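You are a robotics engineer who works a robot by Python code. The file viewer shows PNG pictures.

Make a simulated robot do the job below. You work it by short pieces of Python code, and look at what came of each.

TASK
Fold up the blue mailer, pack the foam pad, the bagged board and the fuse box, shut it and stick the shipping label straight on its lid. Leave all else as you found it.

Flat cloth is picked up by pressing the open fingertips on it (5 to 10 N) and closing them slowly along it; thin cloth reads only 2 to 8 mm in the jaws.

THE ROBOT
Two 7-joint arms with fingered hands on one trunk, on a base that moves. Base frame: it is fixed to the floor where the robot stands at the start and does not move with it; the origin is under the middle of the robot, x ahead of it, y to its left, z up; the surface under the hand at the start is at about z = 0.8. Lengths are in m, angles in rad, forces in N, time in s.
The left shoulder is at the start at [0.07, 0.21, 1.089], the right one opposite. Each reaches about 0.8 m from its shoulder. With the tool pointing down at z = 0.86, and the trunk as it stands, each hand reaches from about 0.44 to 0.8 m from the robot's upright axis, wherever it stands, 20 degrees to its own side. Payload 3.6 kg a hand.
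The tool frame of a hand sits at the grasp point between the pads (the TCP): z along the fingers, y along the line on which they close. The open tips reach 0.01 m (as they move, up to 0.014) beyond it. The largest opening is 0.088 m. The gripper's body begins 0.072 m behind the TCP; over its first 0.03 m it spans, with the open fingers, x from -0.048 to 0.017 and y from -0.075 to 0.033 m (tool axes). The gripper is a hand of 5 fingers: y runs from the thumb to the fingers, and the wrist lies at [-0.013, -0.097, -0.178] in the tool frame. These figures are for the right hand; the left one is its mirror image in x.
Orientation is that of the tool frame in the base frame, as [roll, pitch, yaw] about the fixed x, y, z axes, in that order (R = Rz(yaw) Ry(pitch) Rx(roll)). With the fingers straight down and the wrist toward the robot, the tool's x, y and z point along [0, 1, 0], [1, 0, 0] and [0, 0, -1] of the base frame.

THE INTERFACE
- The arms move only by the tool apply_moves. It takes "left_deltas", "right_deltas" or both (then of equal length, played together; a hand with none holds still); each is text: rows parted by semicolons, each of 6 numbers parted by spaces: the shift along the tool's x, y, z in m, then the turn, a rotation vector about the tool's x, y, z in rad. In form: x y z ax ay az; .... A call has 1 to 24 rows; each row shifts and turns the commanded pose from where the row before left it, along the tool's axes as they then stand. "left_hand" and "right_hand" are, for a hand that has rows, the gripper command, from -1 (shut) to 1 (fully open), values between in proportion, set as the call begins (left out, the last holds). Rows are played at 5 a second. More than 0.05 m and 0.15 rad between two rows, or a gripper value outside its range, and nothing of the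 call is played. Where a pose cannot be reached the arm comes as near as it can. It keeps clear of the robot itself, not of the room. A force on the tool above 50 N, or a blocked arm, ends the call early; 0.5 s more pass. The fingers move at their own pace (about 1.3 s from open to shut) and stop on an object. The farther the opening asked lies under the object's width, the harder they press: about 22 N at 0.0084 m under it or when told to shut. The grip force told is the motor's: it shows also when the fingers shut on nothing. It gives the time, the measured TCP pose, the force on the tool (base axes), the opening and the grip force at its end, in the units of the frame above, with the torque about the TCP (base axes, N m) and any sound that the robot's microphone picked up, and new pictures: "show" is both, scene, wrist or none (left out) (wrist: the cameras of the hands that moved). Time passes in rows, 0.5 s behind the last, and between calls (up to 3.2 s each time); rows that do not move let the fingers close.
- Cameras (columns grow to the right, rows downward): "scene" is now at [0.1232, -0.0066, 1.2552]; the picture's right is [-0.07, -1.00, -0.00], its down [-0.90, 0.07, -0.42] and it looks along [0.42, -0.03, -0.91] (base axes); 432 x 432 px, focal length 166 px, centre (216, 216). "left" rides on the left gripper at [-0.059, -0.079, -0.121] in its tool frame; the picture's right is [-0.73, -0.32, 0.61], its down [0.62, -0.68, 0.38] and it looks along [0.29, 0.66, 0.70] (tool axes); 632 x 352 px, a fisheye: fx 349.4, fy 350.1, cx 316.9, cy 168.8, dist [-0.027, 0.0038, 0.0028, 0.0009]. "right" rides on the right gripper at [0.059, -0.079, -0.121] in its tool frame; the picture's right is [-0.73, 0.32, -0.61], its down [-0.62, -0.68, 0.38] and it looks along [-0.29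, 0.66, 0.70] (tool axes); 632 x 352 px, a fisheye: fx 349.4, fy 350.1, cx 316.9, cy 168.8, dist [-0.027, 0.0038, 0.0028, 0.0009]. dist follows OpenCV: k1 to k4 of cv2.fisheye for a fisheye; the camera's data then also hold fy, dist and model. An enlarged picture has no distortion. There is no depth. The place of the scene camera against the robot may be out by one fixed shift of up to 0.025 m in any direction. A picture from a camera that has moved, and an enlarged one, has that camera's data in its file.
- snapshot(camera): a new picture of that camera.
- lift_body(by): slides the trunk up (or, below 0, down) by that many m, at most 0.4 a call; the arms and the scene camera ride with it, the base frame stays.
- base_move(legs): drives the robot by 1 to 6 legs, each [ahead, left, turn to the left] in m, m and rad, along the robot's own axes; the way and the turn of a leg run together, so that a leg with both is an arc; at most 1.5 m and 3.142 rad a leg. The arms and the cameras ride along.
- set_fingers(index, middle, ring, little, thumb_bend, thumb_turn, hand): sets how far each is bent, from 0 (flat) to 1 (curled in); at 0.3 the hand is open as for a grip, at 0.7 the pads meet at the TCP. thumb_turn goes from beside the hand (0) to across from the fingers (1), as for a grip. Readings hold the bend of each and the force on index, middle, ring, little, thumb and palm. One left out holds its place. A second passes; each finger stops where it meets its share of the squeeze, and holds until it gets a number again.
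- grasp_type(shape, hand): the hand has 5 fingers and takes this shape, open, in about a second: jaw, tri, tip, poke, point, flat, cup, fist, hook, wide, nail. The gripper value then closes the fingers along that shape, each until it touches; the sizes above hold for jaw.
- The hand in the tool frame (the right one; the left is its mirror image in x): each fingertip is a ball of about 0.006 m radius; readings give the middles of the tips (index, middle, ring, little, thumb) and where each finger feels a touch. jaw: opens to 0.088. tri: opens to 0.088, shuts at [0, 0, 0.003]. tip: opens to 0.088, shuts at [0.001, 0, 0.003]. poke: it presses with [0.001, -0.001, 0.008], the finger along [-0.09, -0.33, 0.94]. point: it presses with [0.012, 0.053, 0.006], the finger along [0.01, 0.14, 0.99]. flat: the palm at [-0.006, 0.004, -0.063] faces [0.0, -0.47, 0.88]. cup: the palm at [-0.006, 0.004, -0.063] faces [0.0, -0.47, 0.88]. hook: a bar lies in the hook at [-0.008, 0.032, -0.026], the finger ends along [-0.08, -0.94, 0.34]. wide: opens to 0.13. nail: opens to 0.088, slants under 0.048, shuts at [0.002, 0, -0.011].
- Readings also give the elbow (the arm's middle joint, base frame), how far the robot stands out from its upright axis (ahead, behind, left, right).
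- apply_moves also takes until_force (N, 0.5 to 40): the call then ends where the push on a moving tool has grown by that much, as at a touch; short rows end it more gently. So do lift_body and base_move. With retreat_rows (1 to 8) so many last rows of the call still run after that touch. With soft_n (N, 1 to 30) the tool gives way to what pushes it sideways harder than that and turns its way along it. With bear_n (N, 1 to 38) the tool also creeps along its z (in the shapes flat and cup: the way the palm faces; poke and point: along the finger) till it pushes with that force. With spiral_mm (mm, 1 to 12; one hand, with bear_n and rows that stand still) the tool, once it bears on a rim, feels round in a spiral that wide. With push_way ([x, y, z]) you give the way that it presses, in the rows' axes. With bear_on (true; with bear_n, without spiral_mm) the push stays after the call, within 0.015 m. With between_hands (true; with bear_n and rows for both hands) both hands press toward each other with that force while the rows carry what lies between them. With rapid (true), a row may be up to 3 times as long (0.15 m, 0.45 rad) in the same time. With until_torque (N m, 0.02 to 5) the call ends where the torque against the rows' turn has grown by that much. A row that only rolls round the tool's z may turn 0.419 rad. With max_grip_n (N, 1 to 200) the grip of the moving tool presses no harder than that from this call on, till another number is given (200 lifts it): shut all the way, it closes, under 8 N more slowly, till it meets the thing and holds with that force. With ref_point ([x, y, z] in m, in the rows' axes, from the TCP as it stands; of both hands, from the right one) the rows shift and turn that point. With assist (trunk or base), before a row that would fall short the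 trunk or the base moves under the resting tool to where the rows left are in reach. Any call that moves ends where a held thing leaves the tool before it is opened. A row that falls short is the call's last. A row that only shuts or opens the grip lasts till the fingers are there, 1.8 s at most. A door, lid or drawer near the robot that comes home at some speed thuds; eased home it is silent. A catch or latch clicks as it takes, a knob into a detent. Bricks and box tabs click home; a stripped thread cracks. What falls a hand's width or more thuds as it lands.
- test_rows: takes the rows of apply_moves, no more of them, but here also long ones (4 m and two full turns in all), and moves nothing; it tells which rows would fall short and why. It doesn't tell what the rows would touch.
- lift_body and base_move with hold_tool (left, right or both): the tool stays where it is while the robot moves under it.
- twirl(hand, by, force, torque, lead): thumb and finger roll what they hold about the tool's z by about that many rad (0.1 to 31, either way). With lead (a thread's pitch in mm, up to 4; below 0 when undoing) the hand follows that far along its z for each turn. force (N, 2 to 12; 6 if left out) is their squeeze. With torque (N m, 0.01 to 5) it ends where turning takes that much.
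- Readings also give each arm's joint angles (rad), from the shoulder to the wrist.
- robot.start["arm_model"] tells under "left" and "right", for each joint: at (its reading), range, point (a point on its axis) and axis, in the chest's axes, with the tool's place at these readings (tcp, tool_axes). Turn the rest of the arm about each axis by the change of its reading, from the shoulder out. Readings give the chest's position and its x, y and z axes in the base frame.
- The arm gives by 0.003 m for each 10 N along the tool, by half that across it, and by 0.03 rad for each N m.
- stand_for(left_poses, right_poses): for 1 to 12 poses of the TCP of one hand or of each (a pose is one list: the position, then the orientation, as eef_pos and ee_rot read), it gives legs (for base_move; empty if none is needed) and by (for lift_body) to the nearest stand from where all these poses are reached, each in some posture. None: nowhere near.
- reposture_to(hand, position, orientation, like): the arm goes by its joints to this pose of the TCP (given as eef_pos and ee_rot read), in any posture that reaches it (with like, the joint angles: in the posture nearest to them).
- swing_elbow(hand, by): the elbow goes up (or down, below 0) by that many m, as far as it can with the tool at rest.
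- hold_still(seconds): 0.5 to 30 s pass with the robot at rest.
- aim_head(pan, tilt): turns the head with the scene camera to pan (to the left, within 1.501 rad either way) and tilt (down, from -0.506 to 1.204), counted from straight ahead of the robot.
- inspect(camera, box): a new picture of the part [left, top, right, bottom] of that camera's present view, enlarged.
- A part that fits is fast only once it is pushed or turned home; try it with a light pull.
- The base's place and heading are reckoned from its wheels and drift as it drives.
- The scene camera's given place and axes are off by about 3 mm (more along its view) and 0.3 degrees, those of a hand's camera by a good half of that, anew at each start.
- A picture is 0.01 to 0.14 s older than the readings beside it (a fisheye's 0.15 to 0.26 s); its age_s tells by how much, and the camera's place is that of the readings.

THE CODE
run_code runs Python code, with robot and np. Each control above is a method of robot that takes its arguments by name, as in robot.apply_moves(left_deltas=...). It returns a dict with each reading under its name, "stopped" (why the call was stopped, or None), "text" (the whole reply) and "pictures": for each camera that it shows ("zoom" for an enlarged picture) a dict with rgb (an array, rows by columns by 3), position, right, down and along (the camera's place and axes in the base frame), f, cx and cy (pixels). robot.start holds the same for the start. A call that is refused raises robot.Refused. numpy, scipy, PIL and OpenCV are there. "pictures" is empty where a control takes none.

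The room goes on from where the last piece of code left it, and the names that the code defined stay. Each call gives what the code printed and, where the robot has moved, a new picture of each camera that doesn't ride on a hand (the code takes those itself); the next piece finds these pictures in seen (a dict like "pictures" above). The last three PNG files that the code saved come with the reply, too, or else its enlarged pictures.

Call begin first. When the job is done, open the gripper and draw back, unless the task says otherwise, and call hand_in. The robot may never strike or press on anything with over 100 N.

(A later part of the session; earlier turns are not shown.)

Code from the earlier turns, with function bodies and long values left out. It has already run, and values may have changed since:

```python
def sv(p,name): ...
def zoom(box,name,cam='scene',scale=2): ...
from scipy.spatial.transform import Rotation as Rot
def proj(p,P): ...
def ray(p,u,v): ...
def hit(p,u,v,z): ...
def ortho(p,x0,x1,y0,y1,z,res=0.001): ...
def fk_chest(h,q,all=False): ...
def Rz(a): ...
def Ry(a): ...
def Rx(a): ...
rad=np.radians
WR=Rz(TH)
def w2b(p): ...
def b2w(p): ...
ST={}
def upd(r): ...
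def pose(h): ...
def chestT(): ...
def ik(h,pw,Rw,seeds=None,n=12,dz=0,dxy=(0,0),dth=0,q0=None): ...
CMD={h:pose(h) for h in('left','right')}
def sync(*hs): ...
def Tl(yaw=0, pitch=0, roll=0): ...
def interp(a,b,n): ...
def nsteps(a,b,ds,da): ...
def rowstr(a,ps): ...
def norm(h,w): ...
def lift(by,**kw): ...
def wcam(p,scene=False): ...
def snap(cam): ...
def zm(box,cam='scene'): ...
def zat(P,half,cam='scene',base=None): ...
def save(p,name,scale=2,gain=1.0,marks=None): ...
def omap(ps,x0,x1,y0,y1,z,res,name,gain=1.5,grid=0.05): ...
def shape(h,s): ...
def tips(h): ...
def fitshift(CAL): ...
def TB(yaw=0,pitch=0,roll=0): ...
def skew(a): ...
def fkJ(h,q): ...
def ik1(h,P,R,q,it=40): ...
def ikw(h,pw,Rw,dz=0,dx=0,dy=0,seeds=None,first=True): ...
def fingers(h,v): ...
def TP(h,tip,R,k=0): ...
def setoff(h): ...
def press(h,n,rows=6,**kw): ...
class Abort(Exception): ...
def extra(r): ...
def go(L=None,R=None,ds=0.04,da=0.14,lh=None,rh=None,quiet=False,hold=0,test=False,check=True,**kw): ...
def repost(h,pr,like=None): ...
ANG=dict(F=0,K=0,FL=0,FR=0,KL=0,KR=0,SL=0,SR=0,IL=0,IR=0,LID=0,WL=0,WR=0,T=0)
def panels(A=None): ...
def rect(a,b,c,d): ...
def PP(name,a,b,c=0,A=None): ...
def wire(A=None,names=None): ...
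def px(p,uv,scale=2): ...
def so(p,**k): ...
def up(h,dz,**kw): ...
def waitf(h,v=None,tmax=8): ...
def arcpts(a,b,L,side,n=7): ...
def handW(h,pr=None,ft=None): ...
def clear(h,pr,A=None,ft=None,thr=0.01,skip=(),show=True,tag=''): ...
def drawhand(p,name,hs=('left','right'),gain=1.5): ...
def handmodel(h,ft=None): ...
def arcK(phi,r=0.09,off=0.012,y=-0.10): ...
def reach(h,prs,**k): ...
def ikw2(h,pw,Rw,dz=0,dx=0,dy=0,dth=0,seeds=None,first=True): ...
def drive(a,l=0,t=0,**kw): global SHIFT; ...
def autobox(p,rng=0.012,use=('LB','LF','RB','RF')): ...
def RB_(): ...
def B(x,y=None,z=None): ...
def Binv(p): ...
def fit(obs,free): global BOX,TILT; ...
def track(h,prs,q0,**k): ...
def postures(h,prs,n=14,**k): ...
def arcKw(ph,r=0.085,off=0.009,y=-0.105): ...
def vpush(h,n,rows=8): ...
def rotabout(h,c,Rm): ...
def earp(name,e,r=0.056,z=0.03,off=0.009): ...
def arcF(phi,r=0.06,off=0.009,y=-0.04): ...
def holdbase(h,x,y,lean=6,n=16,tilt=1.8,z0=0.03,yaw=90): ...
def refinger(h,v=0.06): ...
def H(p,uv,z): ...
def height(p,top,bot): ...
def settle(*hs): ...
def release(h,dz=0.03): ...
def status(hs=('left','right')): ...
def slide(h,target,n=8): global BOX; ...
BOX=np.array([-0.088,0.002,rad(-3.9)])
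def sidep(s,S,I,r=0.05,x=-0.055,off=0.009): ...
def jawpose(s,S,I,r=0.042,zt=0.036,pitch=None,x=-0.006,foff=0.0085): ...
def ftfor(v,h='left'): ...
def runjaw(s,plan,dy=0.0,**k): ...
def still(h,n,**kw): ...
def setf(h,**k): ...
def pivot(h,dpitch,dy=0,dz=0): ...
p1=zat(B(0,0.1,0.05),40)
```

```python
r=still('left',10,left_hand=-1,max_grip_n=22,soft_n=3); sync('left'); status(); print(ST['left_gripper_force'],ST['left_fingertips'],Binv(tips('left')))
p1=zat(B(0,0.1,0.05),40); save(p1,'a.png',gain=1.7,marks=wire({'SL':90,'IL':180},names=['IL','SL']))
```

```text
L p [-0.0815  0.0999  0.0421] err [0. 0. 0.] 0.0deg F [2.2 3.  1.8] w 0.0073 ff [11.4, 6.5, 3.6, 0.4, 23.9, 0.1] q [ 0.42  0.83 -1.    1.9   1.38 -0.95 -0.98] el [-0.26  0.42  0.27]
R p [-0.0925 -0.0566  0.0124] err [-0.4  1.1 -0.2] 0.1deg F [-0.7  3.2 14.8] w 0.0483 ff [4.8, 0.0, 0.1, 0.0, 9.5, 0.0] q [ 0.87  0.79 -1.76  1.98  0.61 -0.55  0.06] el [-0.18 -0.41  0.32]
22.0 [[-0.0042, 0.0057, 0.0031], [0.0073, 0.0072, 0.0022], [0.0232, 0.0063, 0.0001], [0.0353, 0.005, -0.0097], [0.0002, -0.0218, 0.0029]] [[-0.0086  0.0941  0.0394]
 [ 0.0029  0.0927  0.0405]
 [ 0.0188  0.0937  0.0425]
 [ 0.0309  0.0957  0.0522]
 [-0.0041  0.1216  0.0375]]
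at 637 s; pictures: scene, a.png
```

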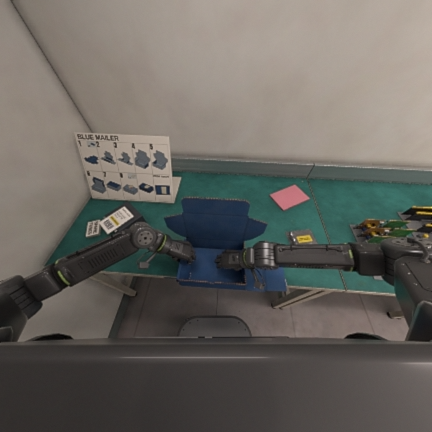

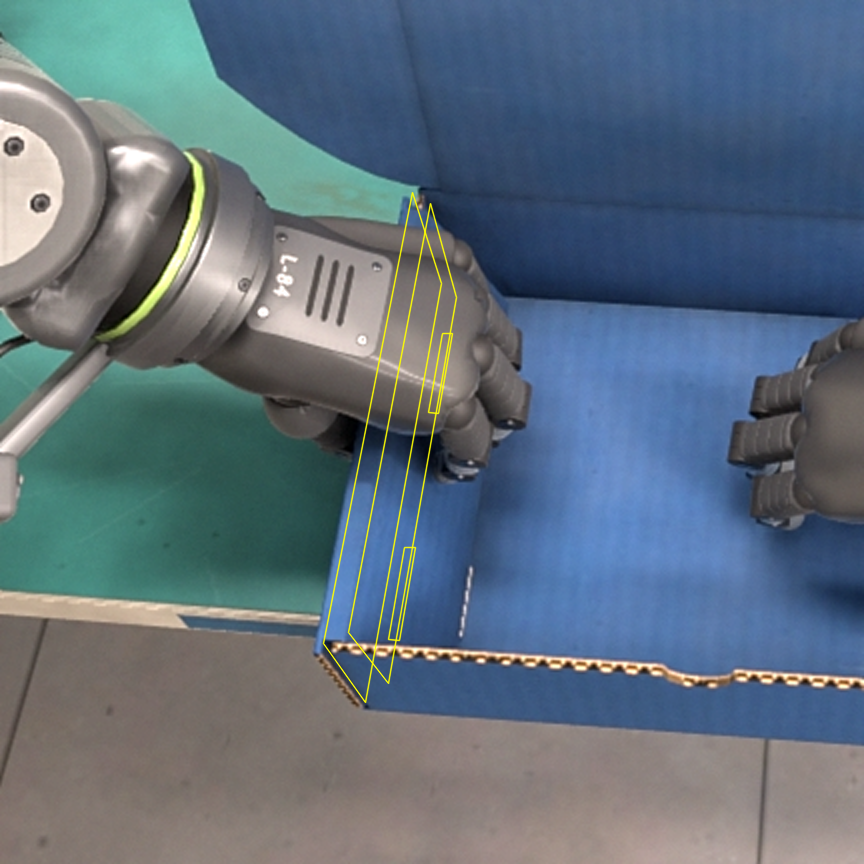

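```python
p1=zat(B(-0.045,0.10,0.035),18); save(p1,'a.png',gain=2.0)
p2=zat(B(-0.01,0.09,0.03),75,cam='right'); save(p2,'b.png',gain=1.8)
p3=zat(B(-0.05,0.115,0.06),75,cam='left'); save(p3,'c.png',gain=1.8)
```

```text
at 637 s; pictures: a.png, b.png, c.png
```

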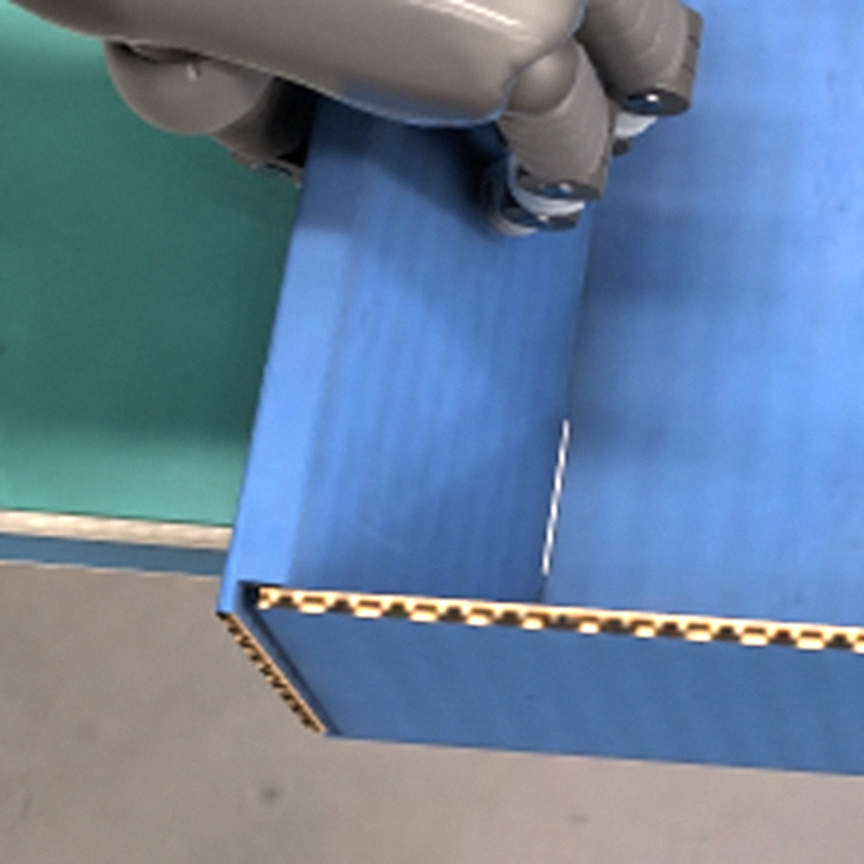

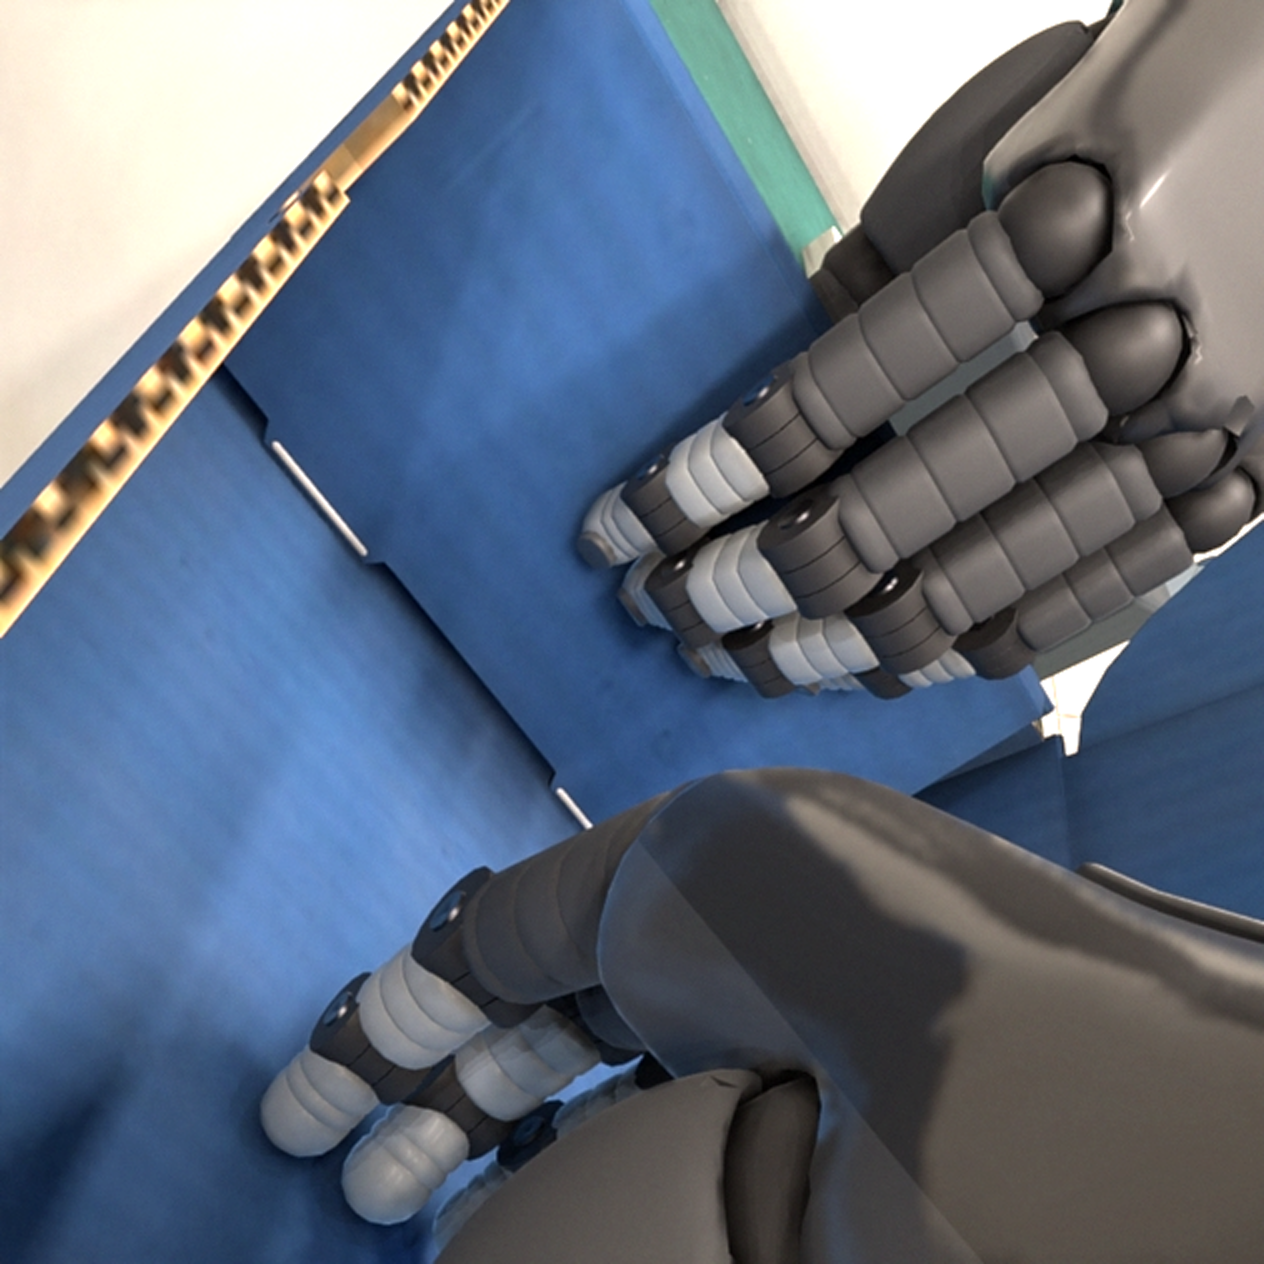

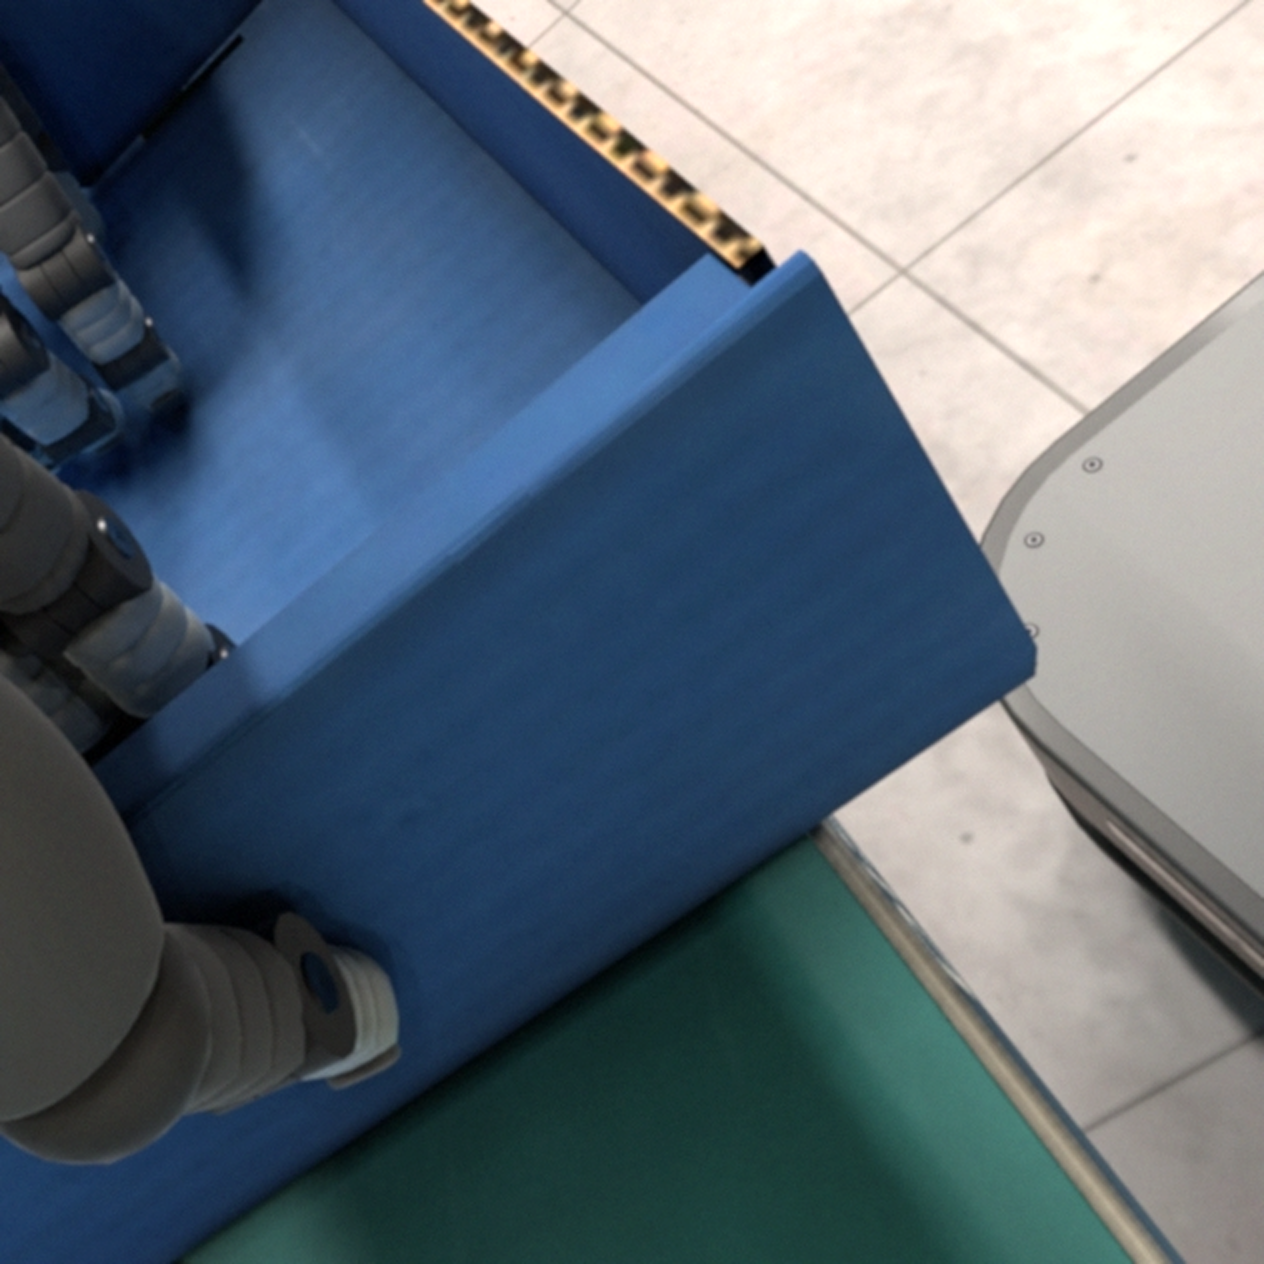

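```python
still('left',4,max_grip_n=3); status(['left'])
sync('left'); p,R=CMD['left']
try: go(L=(p+[0,-0.002,-0.014],R),ds=0.003,hold=1,until_force=8)
except Abort: print(ST['stopped'])
print(Binv(tips('left')))
r=still('left',10,left_hand=-1,max_grip_n=200,soft_n=3); sync('left'); status(); print(ST['left_gripper_force'],ST['left_fingertips'],Binv(tips('left')))
p2=zat(B(-0.01,0.09,0.03),75,cam='right'); save(p2,'b.png',gain=1.8)
```

```text
L p [-0.0812  0.0994  0.0423] err [ 0.4 -0.5  0.2] 0.2deg F [0.5 2.4 1.8] w 0.0098 ff [2.3, 1.3, 1.2, 0.1, 6.9, 0.0] q [ 0.42  0.83 -1.    1.9   1.37 -0.95 -0.97] el [-0.26  0.42  0.27]
  >> stopped in row 4 (left hand): the force on the tool changed by as much as was asked; the commanded pose now lies on the row's line, as far along as the tool got
L p [-0.08    0.0998  0.0404] err [ 1.2  2.4 12.1] 0.1deg F [-0.4  2.1  0.3] w 0.009 ff [1.6, 1.3, 1.1, 0.5, 6.8, 0.0] q [ 0.42  0.83 -1.    1.89  1.37 -0.95 -0.97] el [-0.26  0.42  0.27]
[[-0.0068  0.0923  0.0366]
 [ 0.0054  0.091   0.0381]
 [ 0.0199  0.0939  0.0396]
 [ 0.0325  0.0958  0.0504]
 [-0.0035  0.1222  0.035 ]]
L p [-0.0824  0.1013  0.0417] err [0. 0. 0.] 0.0deg F [-1.5  3.6 -0.1] w 0.0068 ff [11.0, 5.4, 2.5, 1.9, 23.2, 0.0] q [ 0.42  0.83 -1.    1.89  1.38 -0.95 -0.98] el [-0.26  0.42  0.27]
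R p [-0.0927 -0.0566  0.0123] err [-0.6  1.1 -0.3] 0.1deg F [-1.   2.5 14.3] w 0.0483 ff [5.1, 0.0, 0.1, 0.0, 9.0, 0.0] q [ 0.87  0.79 -1.76  1.98  0.61 -0.54  0.06] el [-0.18 -0.41  0.32]
21.9 [[-0.0021, 0.0069, 0.0016], [0.009, 0.0052, 0.0025], [0.0228, 0.0058, 0.0002], [0.0361, 0.0038, -0.0108], [0.0009, -0.0196, 0.003]] [[-0.0075  0.0945  0.0406]
 [ 0.0036  0.096   0.0396]
 [ 0.0174  0.0955  0.0419]
 [ 0.0307  0.0982  0.0528]
 [-0.0043  0.1208  0.0372]]
at 642 s; pictures: scene, b.png
```

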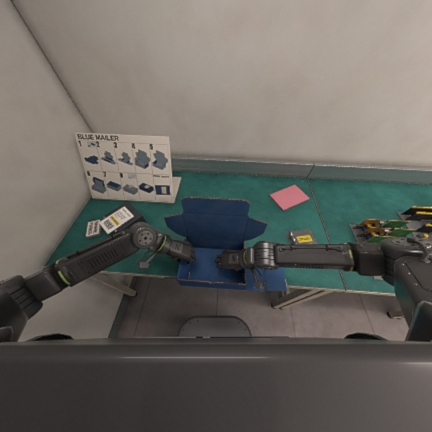

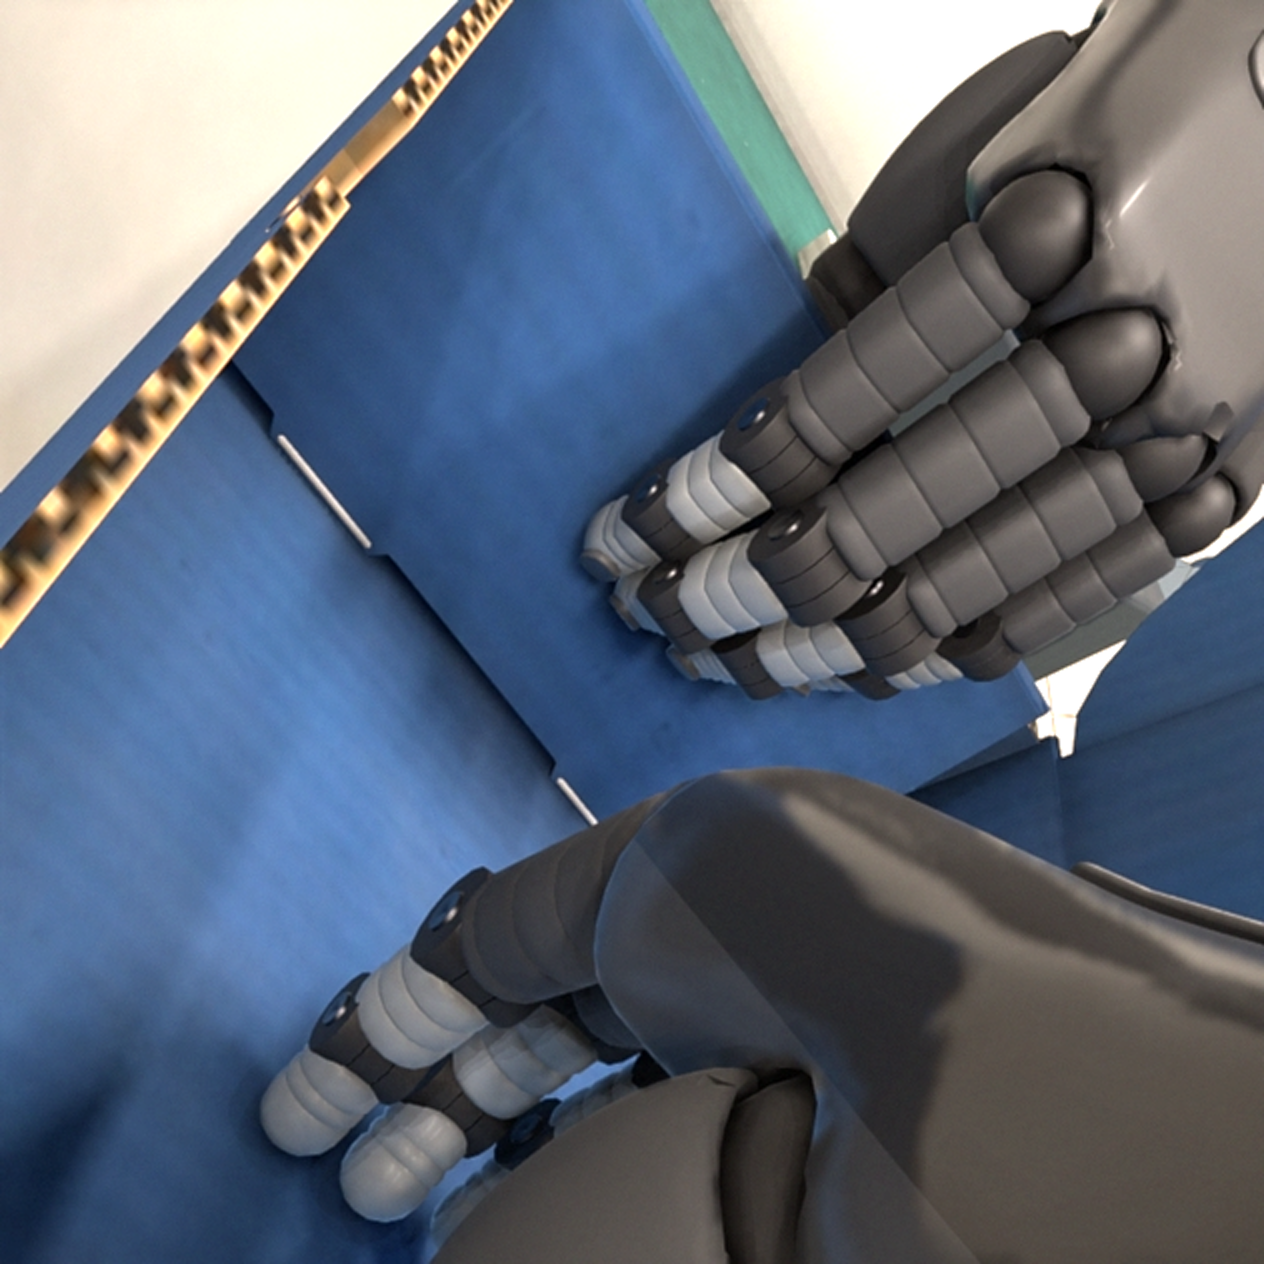

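```python
def tol(**k):
    for t in range(3):
        try: return go(**k)
        except Abort:
            if 'held thing' not in (ST['stopped'] or ''): raise
sync('left')
tol(L=(B(-0.004,0.1055,0.042),TB(-90,3)),lh=-0.35,ds=0.002,hold=4); print(Binv(tips('left')))
go(L=(B(-0.004,0.1055,0.024),TB(-90,0)),ds=0.003,until_force=4,hold=1); print(Binv(tips('left')))
r=still('left',12,left_hand=-1,soft_n=3); sync('left'); status(); print(ST['left_gripper_force'],ST['left_fingertips'],Binv(tips('left')))
p2=zat(B(-0.01,0.09,0.03),75,cam='right'); save(p2,'b.png',gain=1.8)
```

```text
L p [-0.0796  0.1031  0.0407] err [ 1.1 -2.2 -1.3] 0.4deg F [ 0.7 -0.5  1.2] w 0.0296 ff [0.3, 0.8, 0.0, 0.0, 0.1, 0.0] q [ 0.42  0.84 -1.    1.9   1.36 -0.96 -0.96] el [-0.26  0.42  0.27]
[[-0.0074  0.0819  0.039 ]
 [ 0.0063  0.0824  0.0385]
 [ 0.0196  0.0828  0.0416]
 [ 0.032   0.0813  0.0516]
 [-0.0024  0.1245  0.0363]]
L p [-0.08    0.1044  0.0248] err [ 0.8 -0.9  0.8] 0.4deg F [ 0.5 -0.2 -0.1] w 0.0292 ff [0.3, 0.6, 0.1, 0.1, 0.0, 0.1] q [ 0.42  0.8  -1.03  1.86  1.29 -0.97 -0.93] el [-0.26  0.42  0.27]
[[-0.0083  0.0849  0.022 ]
 [ 0.0062  0.0848  0.0223]
 [ 0.0191  0.0841  0.0247]
 [ 0.0315  0.0821  0.0346]
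 [-0.0029  0.126   0.0215]]
L p [-0.0797  0.1092  0.023 ] err [0. 0. 0.] 0.0deg F [ 0.4  3.5 -0.3] w 0.0193 ff [9.0, 2.3, 1.8, 0.0, 16.8, 0.0] q [ 0.42  0.81 -1.03  1.86  1.29 -0.96 -0.94] el [-0.25  0.41  0.27]
R p [-0.0927 -0.0566  0.0123] err [-0.6  1.1 -0.3] 0.2deg F [ 0.1  2.8 15.2] w 0.0484 ff [5.0, 0.1, 0.0, 0.1, 9.0, 0.0] q [ 0.87  0.79 -1.76  1.99  0.6  -0.55  0.06] el [-0.18 -0.41  0.32]
22.3 [[-0.006, 0.0141, 0.0017], [0.0092, 0.0152, 0.0019], [0.0224, 0.0138, -0.0014], [0.0351, 0.0141, -0.01], [0.0, -0.0119, 0.0011]] [[-0.0091  0.0953  0.0213]
 [ 0.0061  0.0943  0.0211]
 [ 0.0193  0.0958  0.0245]
 [ 0.032   0.0956  0.0331]
 [-0.0032  0.1214  0.0219]]
at 649 s; pictures: scene, b.png
```

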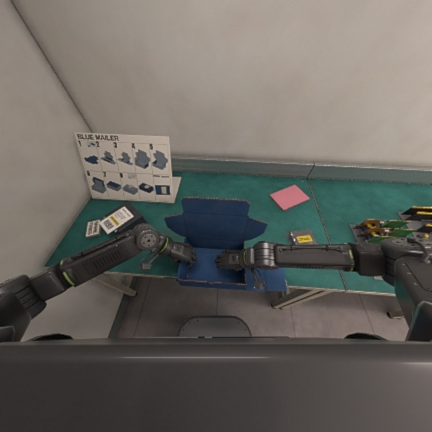

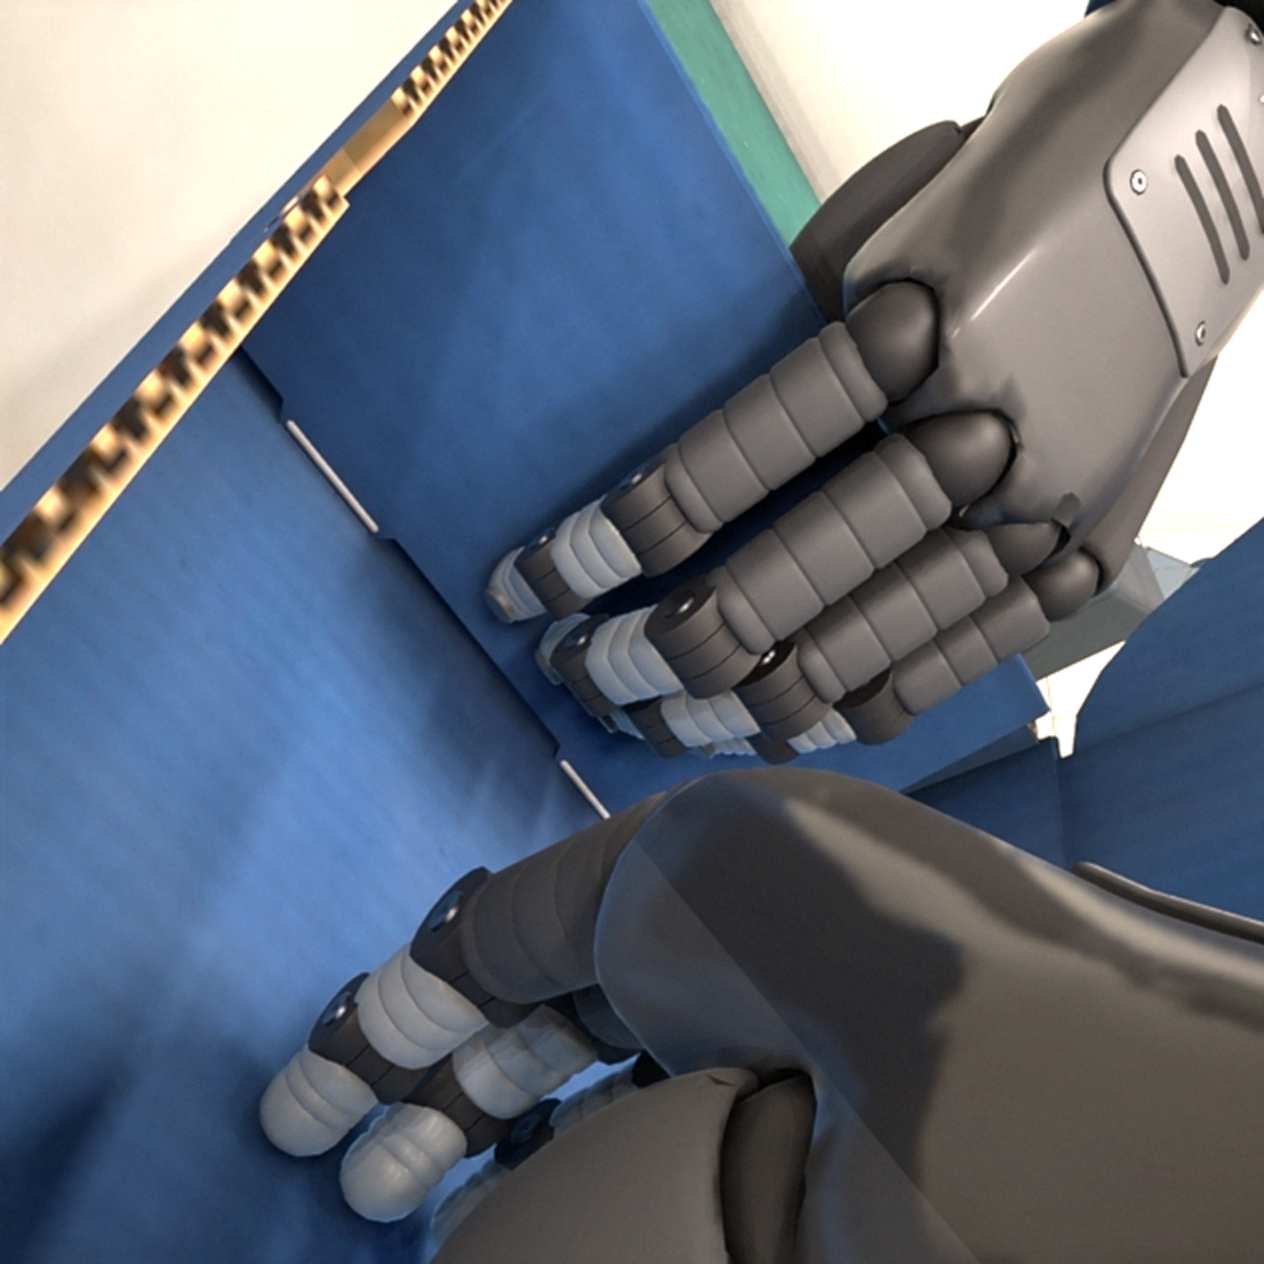

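```python
for i in range(4):
    sync('left'); p,R=CMD['left']
    r=tol(L=(p+Rz(BOX[2])@[0,0.0012,0],R),lh=-1,hold=4,quiet=True)
    T=Binv(tips('left')); print('w',ST['left_grip_width'],'idx',T[0,1:],'th',T[4,1:],'ff',ST['left_finger forces'],'F',(WR.T@ST['left_wrist_force']).round(1),ST['left_gripper_force'])
    if (WR.T@ST['left_wrist_force'])[1]<-7: break
p2=zat(B(-0.01,0.09,0.03),75,cam='right'); save(p2,'b.png',gain=1.8)
```

```text
w 0.0185 idx [0.0973 0.0214] th [0.1212 0.0223] ff [8.8, 2.1, 1.6, 0.0, 15.7, 0.0] F [ 1.5  3.1 -0.6] 21.6
w 0.0181 idx [0.0986 0.0203] th [0.1209 0.0207] ff [9.2, 2.2, 1.8, 0.0, 15.5, 0.1] F [-1.   3.2  0.8] 21.9
w 0.013 idx [0.1044 0.0218] th [0.1209 0.022 ] ff [8.3, 2.2, 0.2, 0.1, 16.7, 0.0] F [0.8 5.  0. ] 21.3
w 0.01 idx [0.1041 0.0207] th [0.1204 0.0219] ff [9.4, 3.6, 0.4, 1.8, 16.9, 0.0] F [-0.6  2.1 -0.1] 21.7
at 654 s; pictures: scene, b.png
```

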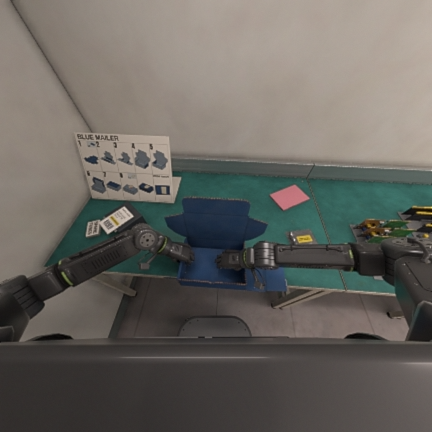

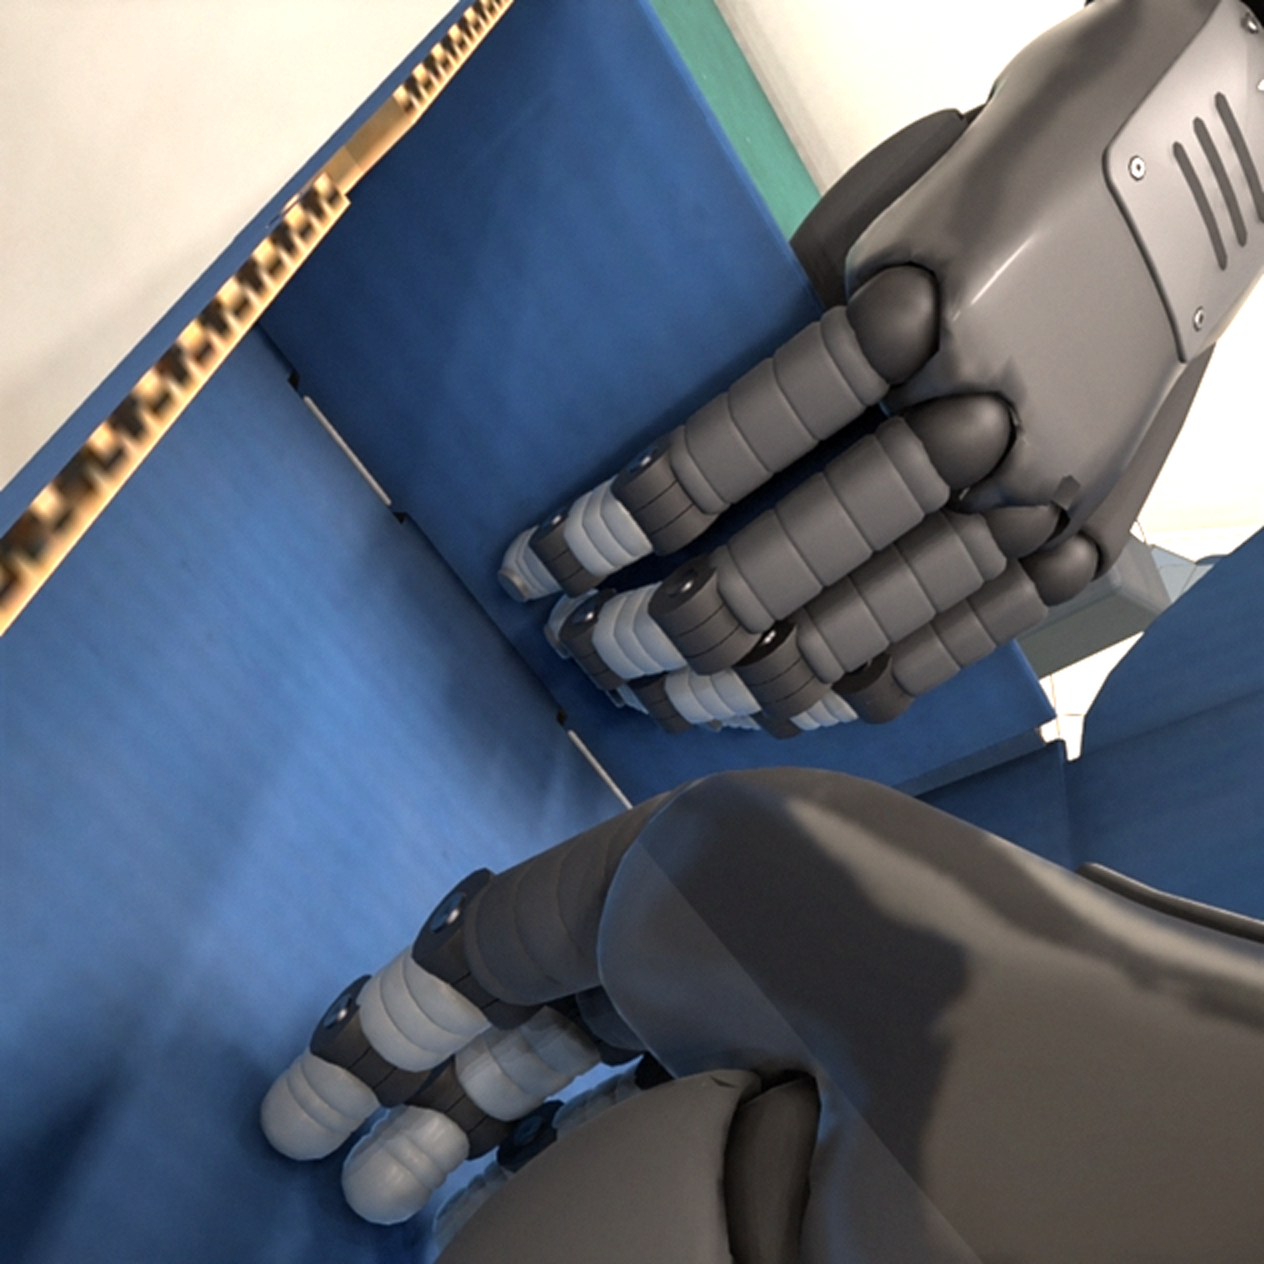

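```python
print(ST['text'][-600:]); print([k for k in ST if not k.startswith(('left','right'))])
LOG=[]
_upd=upd
def upd(r):
    LOG.append(r.get('text','')); return _upd(r)
sync('left'); p,R=CMD['left']
tol(L=(p+[0,-0.002,0.002],R),lh=0.0,hold=5,quiet=True)
go(L=[(p+[0,0,0.08],R),(p+[-0.03,0.12,0.13],TB(-80,10))],ds=0.02,hold=2); sync('left')
p2=zat(B(-0.0,0.10,0.03),75,cam='right'); save(p2,'b.png',gain=1.8)
p1=zat(B(0,0.1,0.04),32); save(p1,'a.png',gain=1.8)
```

```text
0363, 0.0339, -0.0098], [-0.0013, -0.0289, 0.0021]]
right_touch: [[0.0078, 0.0339, 0.0091], -, -, -, [0.0019, -0.0314, 0.0104]]
right_joint angles: [0.871, 0.792, -1.765, 1.984, 0.606, -0.543, 0.058]
right_elbow: [0.2917, -0.5975, 1.1194]
left joints allow a turn about the tool's z of: [3.316, -2.269]
trunk travel left (down, up): [-0.808, 0.132]
robot x, y, heading: [-0.0801, -0.298, 0.343]
stands out: [0.426, 0.267, 0.495, 0.474]
chest position: [-0.0808, -0.298, 1.2717]
chest axes: [[0.9402, 0.3407, -0.0011], [-0.3407, 0.9402, -0.0011], [0.0006, 0.0014, 1.0]]
head pan, tilt: [-0.002, 0.951]
['stopped', 'text', 'time_s', 'trunk travel left (down, up)', 'robot x, y, heading', 'stands out', 'chest position', 'chest axes', 'head pan, tilt', 'stopped in row 7 (right hand)', 'stopped in row 2 (right hand)', 'stopped in row 3 (right hand)', 'stopped in row 4 (left hand)', 'stopped in row 2 (left hand)', 'stopped in row 4 (right hand)', 'stopped in row 5 (left hand)', 'stopped in row 3 (left hand)']
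  >> heard: click, click, click, click
L p [-0.1096  0.2323  0.1536] err [ 0.3 -0.5  0.6] 0.2deg F [ 0.3 -0.5  0.6] w 0.0433 ff [0.1, 0.0, 0.1, 0.0, 0.0, 0.1] q [ 0.2   1.48 -0.73  2.16  2.02 -0.73 -1.27] el [-0.33  0.51  0.43]
at 658 s; pictures: scene, b.png, a.png
```

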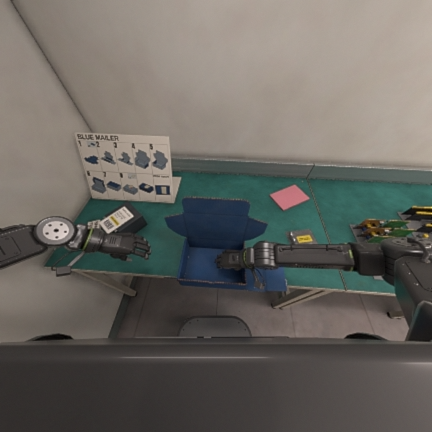

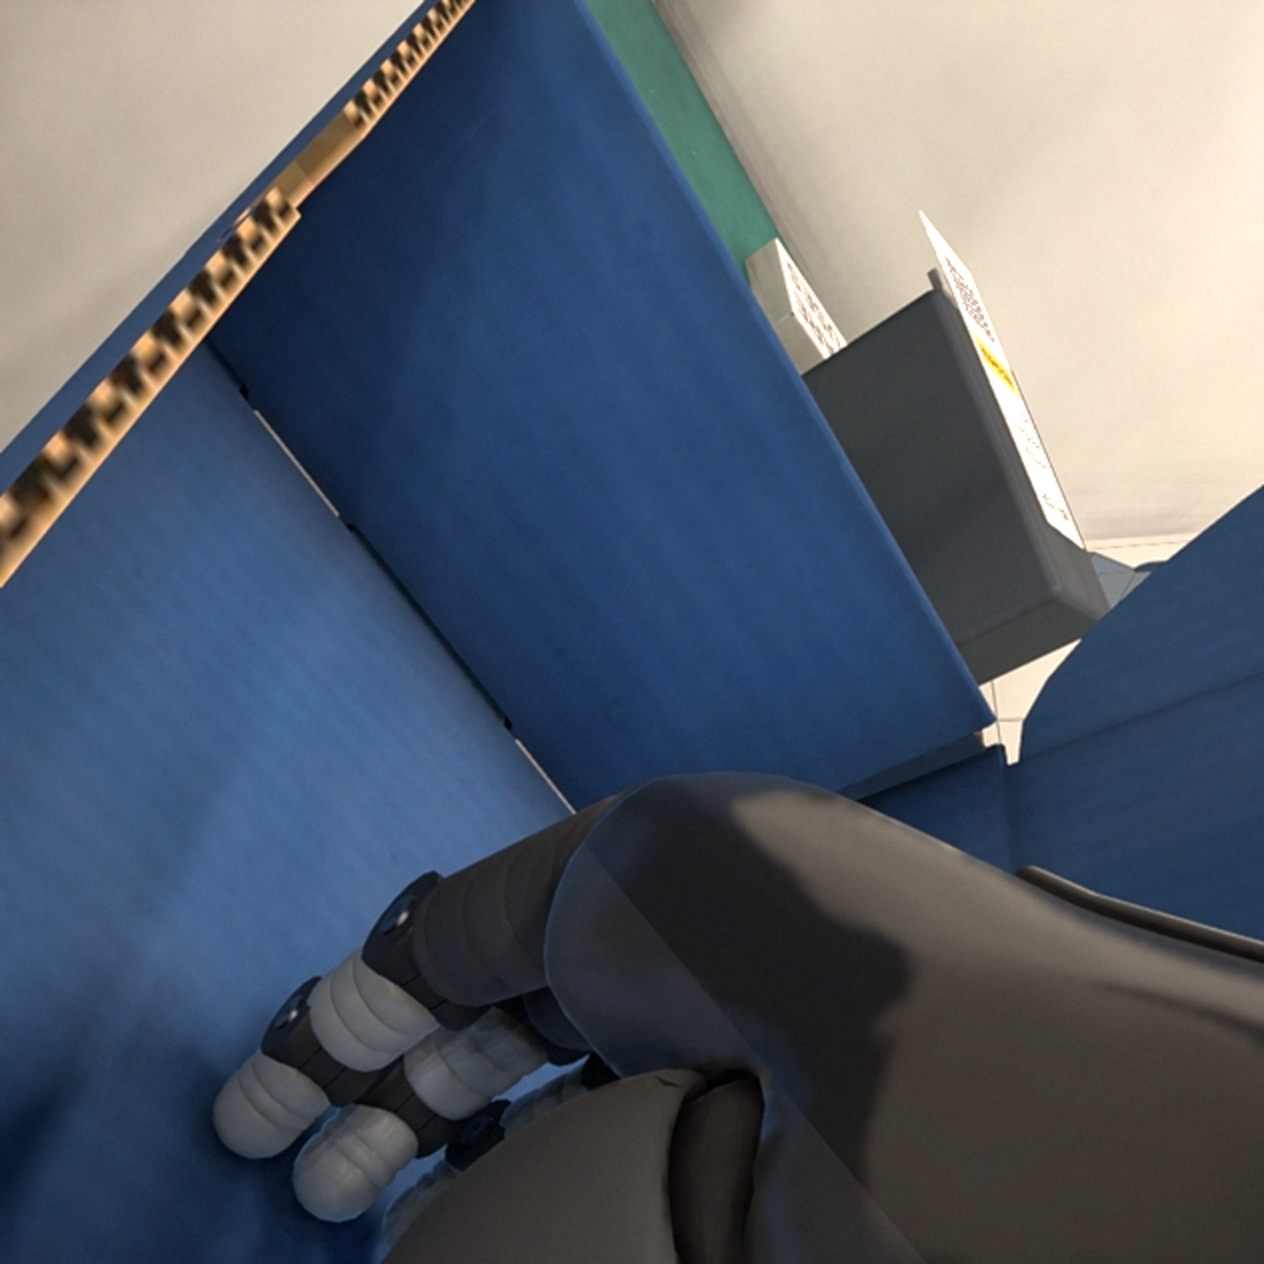

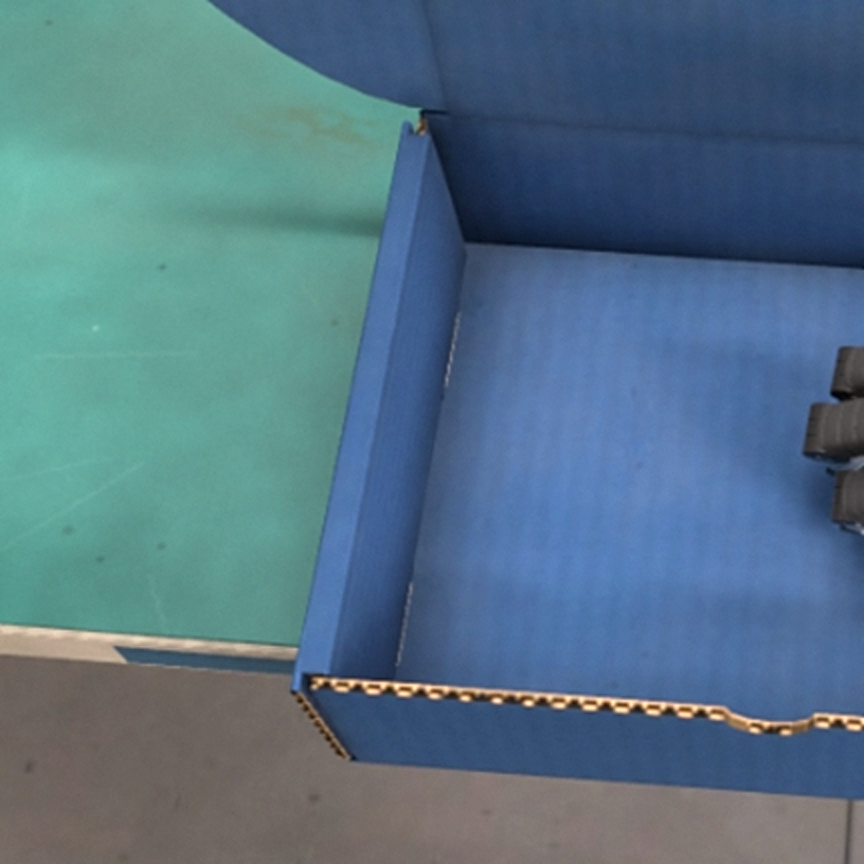

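```python
ANG.update(SL=90,IL=180,FL=90,KL=90)
release('right',0.03)
go(R=[(B(-0.015,-0.057,0.12),TB(85,0)),(B(-0.08,-0.25,0.15),TB(55,5))],quiet=True)
shape('right','point'); fingers('right',[0.06,1,1,1,1,1])
drive(-0.11,hold_tool='both'); lift(0.04,hold_tool='both'); waitf('right'); sync()
p1=zat(B(0,-0.05,0.03),60); save(p1,'a.png',gain=1.6,marks=wire()+[np.array([[-0.137+0.068*y,y,0] for y in(-0.3,0.3)])])
status()
```

```text
TEST right hand would fall short: row 8, 9 (row 8: joint 4 at its end (1 is at the shoulder); short by 0.03 m and 0.087 rad; the last pose is in reach with the trunk moved by 0.05 m; with assist the robot looks for a place from which the rows are in reach)
Traceback (most recent call last):
  File "code102", line 4, in <module>
    go(R=[(B(-0.015,-0.057,0.12),TB(85,0)),(B(-0.08,-0.25,0.15),TB(55,5))],quiet=True)
    ~~^^^^^^^^^^^^^^^^^^^^^^^^^^^^^^^^^^^^^^^^^^^^^^^^^^^^^^^^^^^^^^^^^^^^^^^^^^^^^^^^
  File "code20", line 21, in go
    if 'short' in txt: print('TEST',txt); raise Abort('would fall short')
                                          ^^^^^^^^^^^^^^^^^^^^^^^^^^^^^^^
Abort: would fall short
at 660 s; pictures: scene
```

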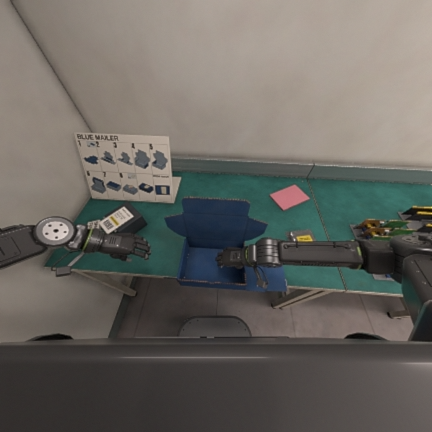

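```python
go(R=[(B(-0.015,-0.057,0.12),TB(85,0))],quiet=True)
drive(-0.11,hold_tool='both'); lift(0.04,hold_tool='both')
go(R=[(B(-0.07,-0.25,0.15),TB(55,5))],quiet=True)
shape('right','point'); fingers('right',[0.06,1,1,1,1,1]); waitf('right'); sync()
p1=zat(B(0,-0.05,0.03),60); save(p1,'a.png',gain=1.6,marks=wire()+[np.array([[-0.137+0.068*y,y,0] for y in(-0.3,0.3)])])
status()
```

```text
robot [-0.5442 -0.0025  0.    ] -0.002
right tips [[0.0095, 0.0764, -0.0147], [-0.008, -0.0063, -0.0483], [-0.0195, -0.0081, -0.0532], [-0.0321, -0.0089, -0.0566], [0.0105, 0.0313, -0.0278]] [0.05, 1.0, 1.0, 1.0, 1.0, 0.93]
L p [-0.1088  0.2306  0.153 ] err [0. 0. 0.] 0.0deg F [ 0.7 -0.7 -0.4] w 0.0433 ff [0.0, 0.0, 0.0, 0.0, 0.1, 0.0] q [ 0.45  1.05 -0.74  1.71  1.86 -1.05 -1.25] el [-0.38  0.46  0.37]
R p [-0.1726 -0.2424  0.1512] err [0. 0. 0.] 0.0deg F [ 0.4 -0.4 -0.2] w 0.0321 ff [0.1, 0.1, 0.0, 0.0, 0.0, 0.0] q [ 0.99  1.44 -1.67  2.18  1.13 -0.35 -0.06] el [-0.42 -0.51  0.47]
at 672 s; pictures: scene, a.png
```

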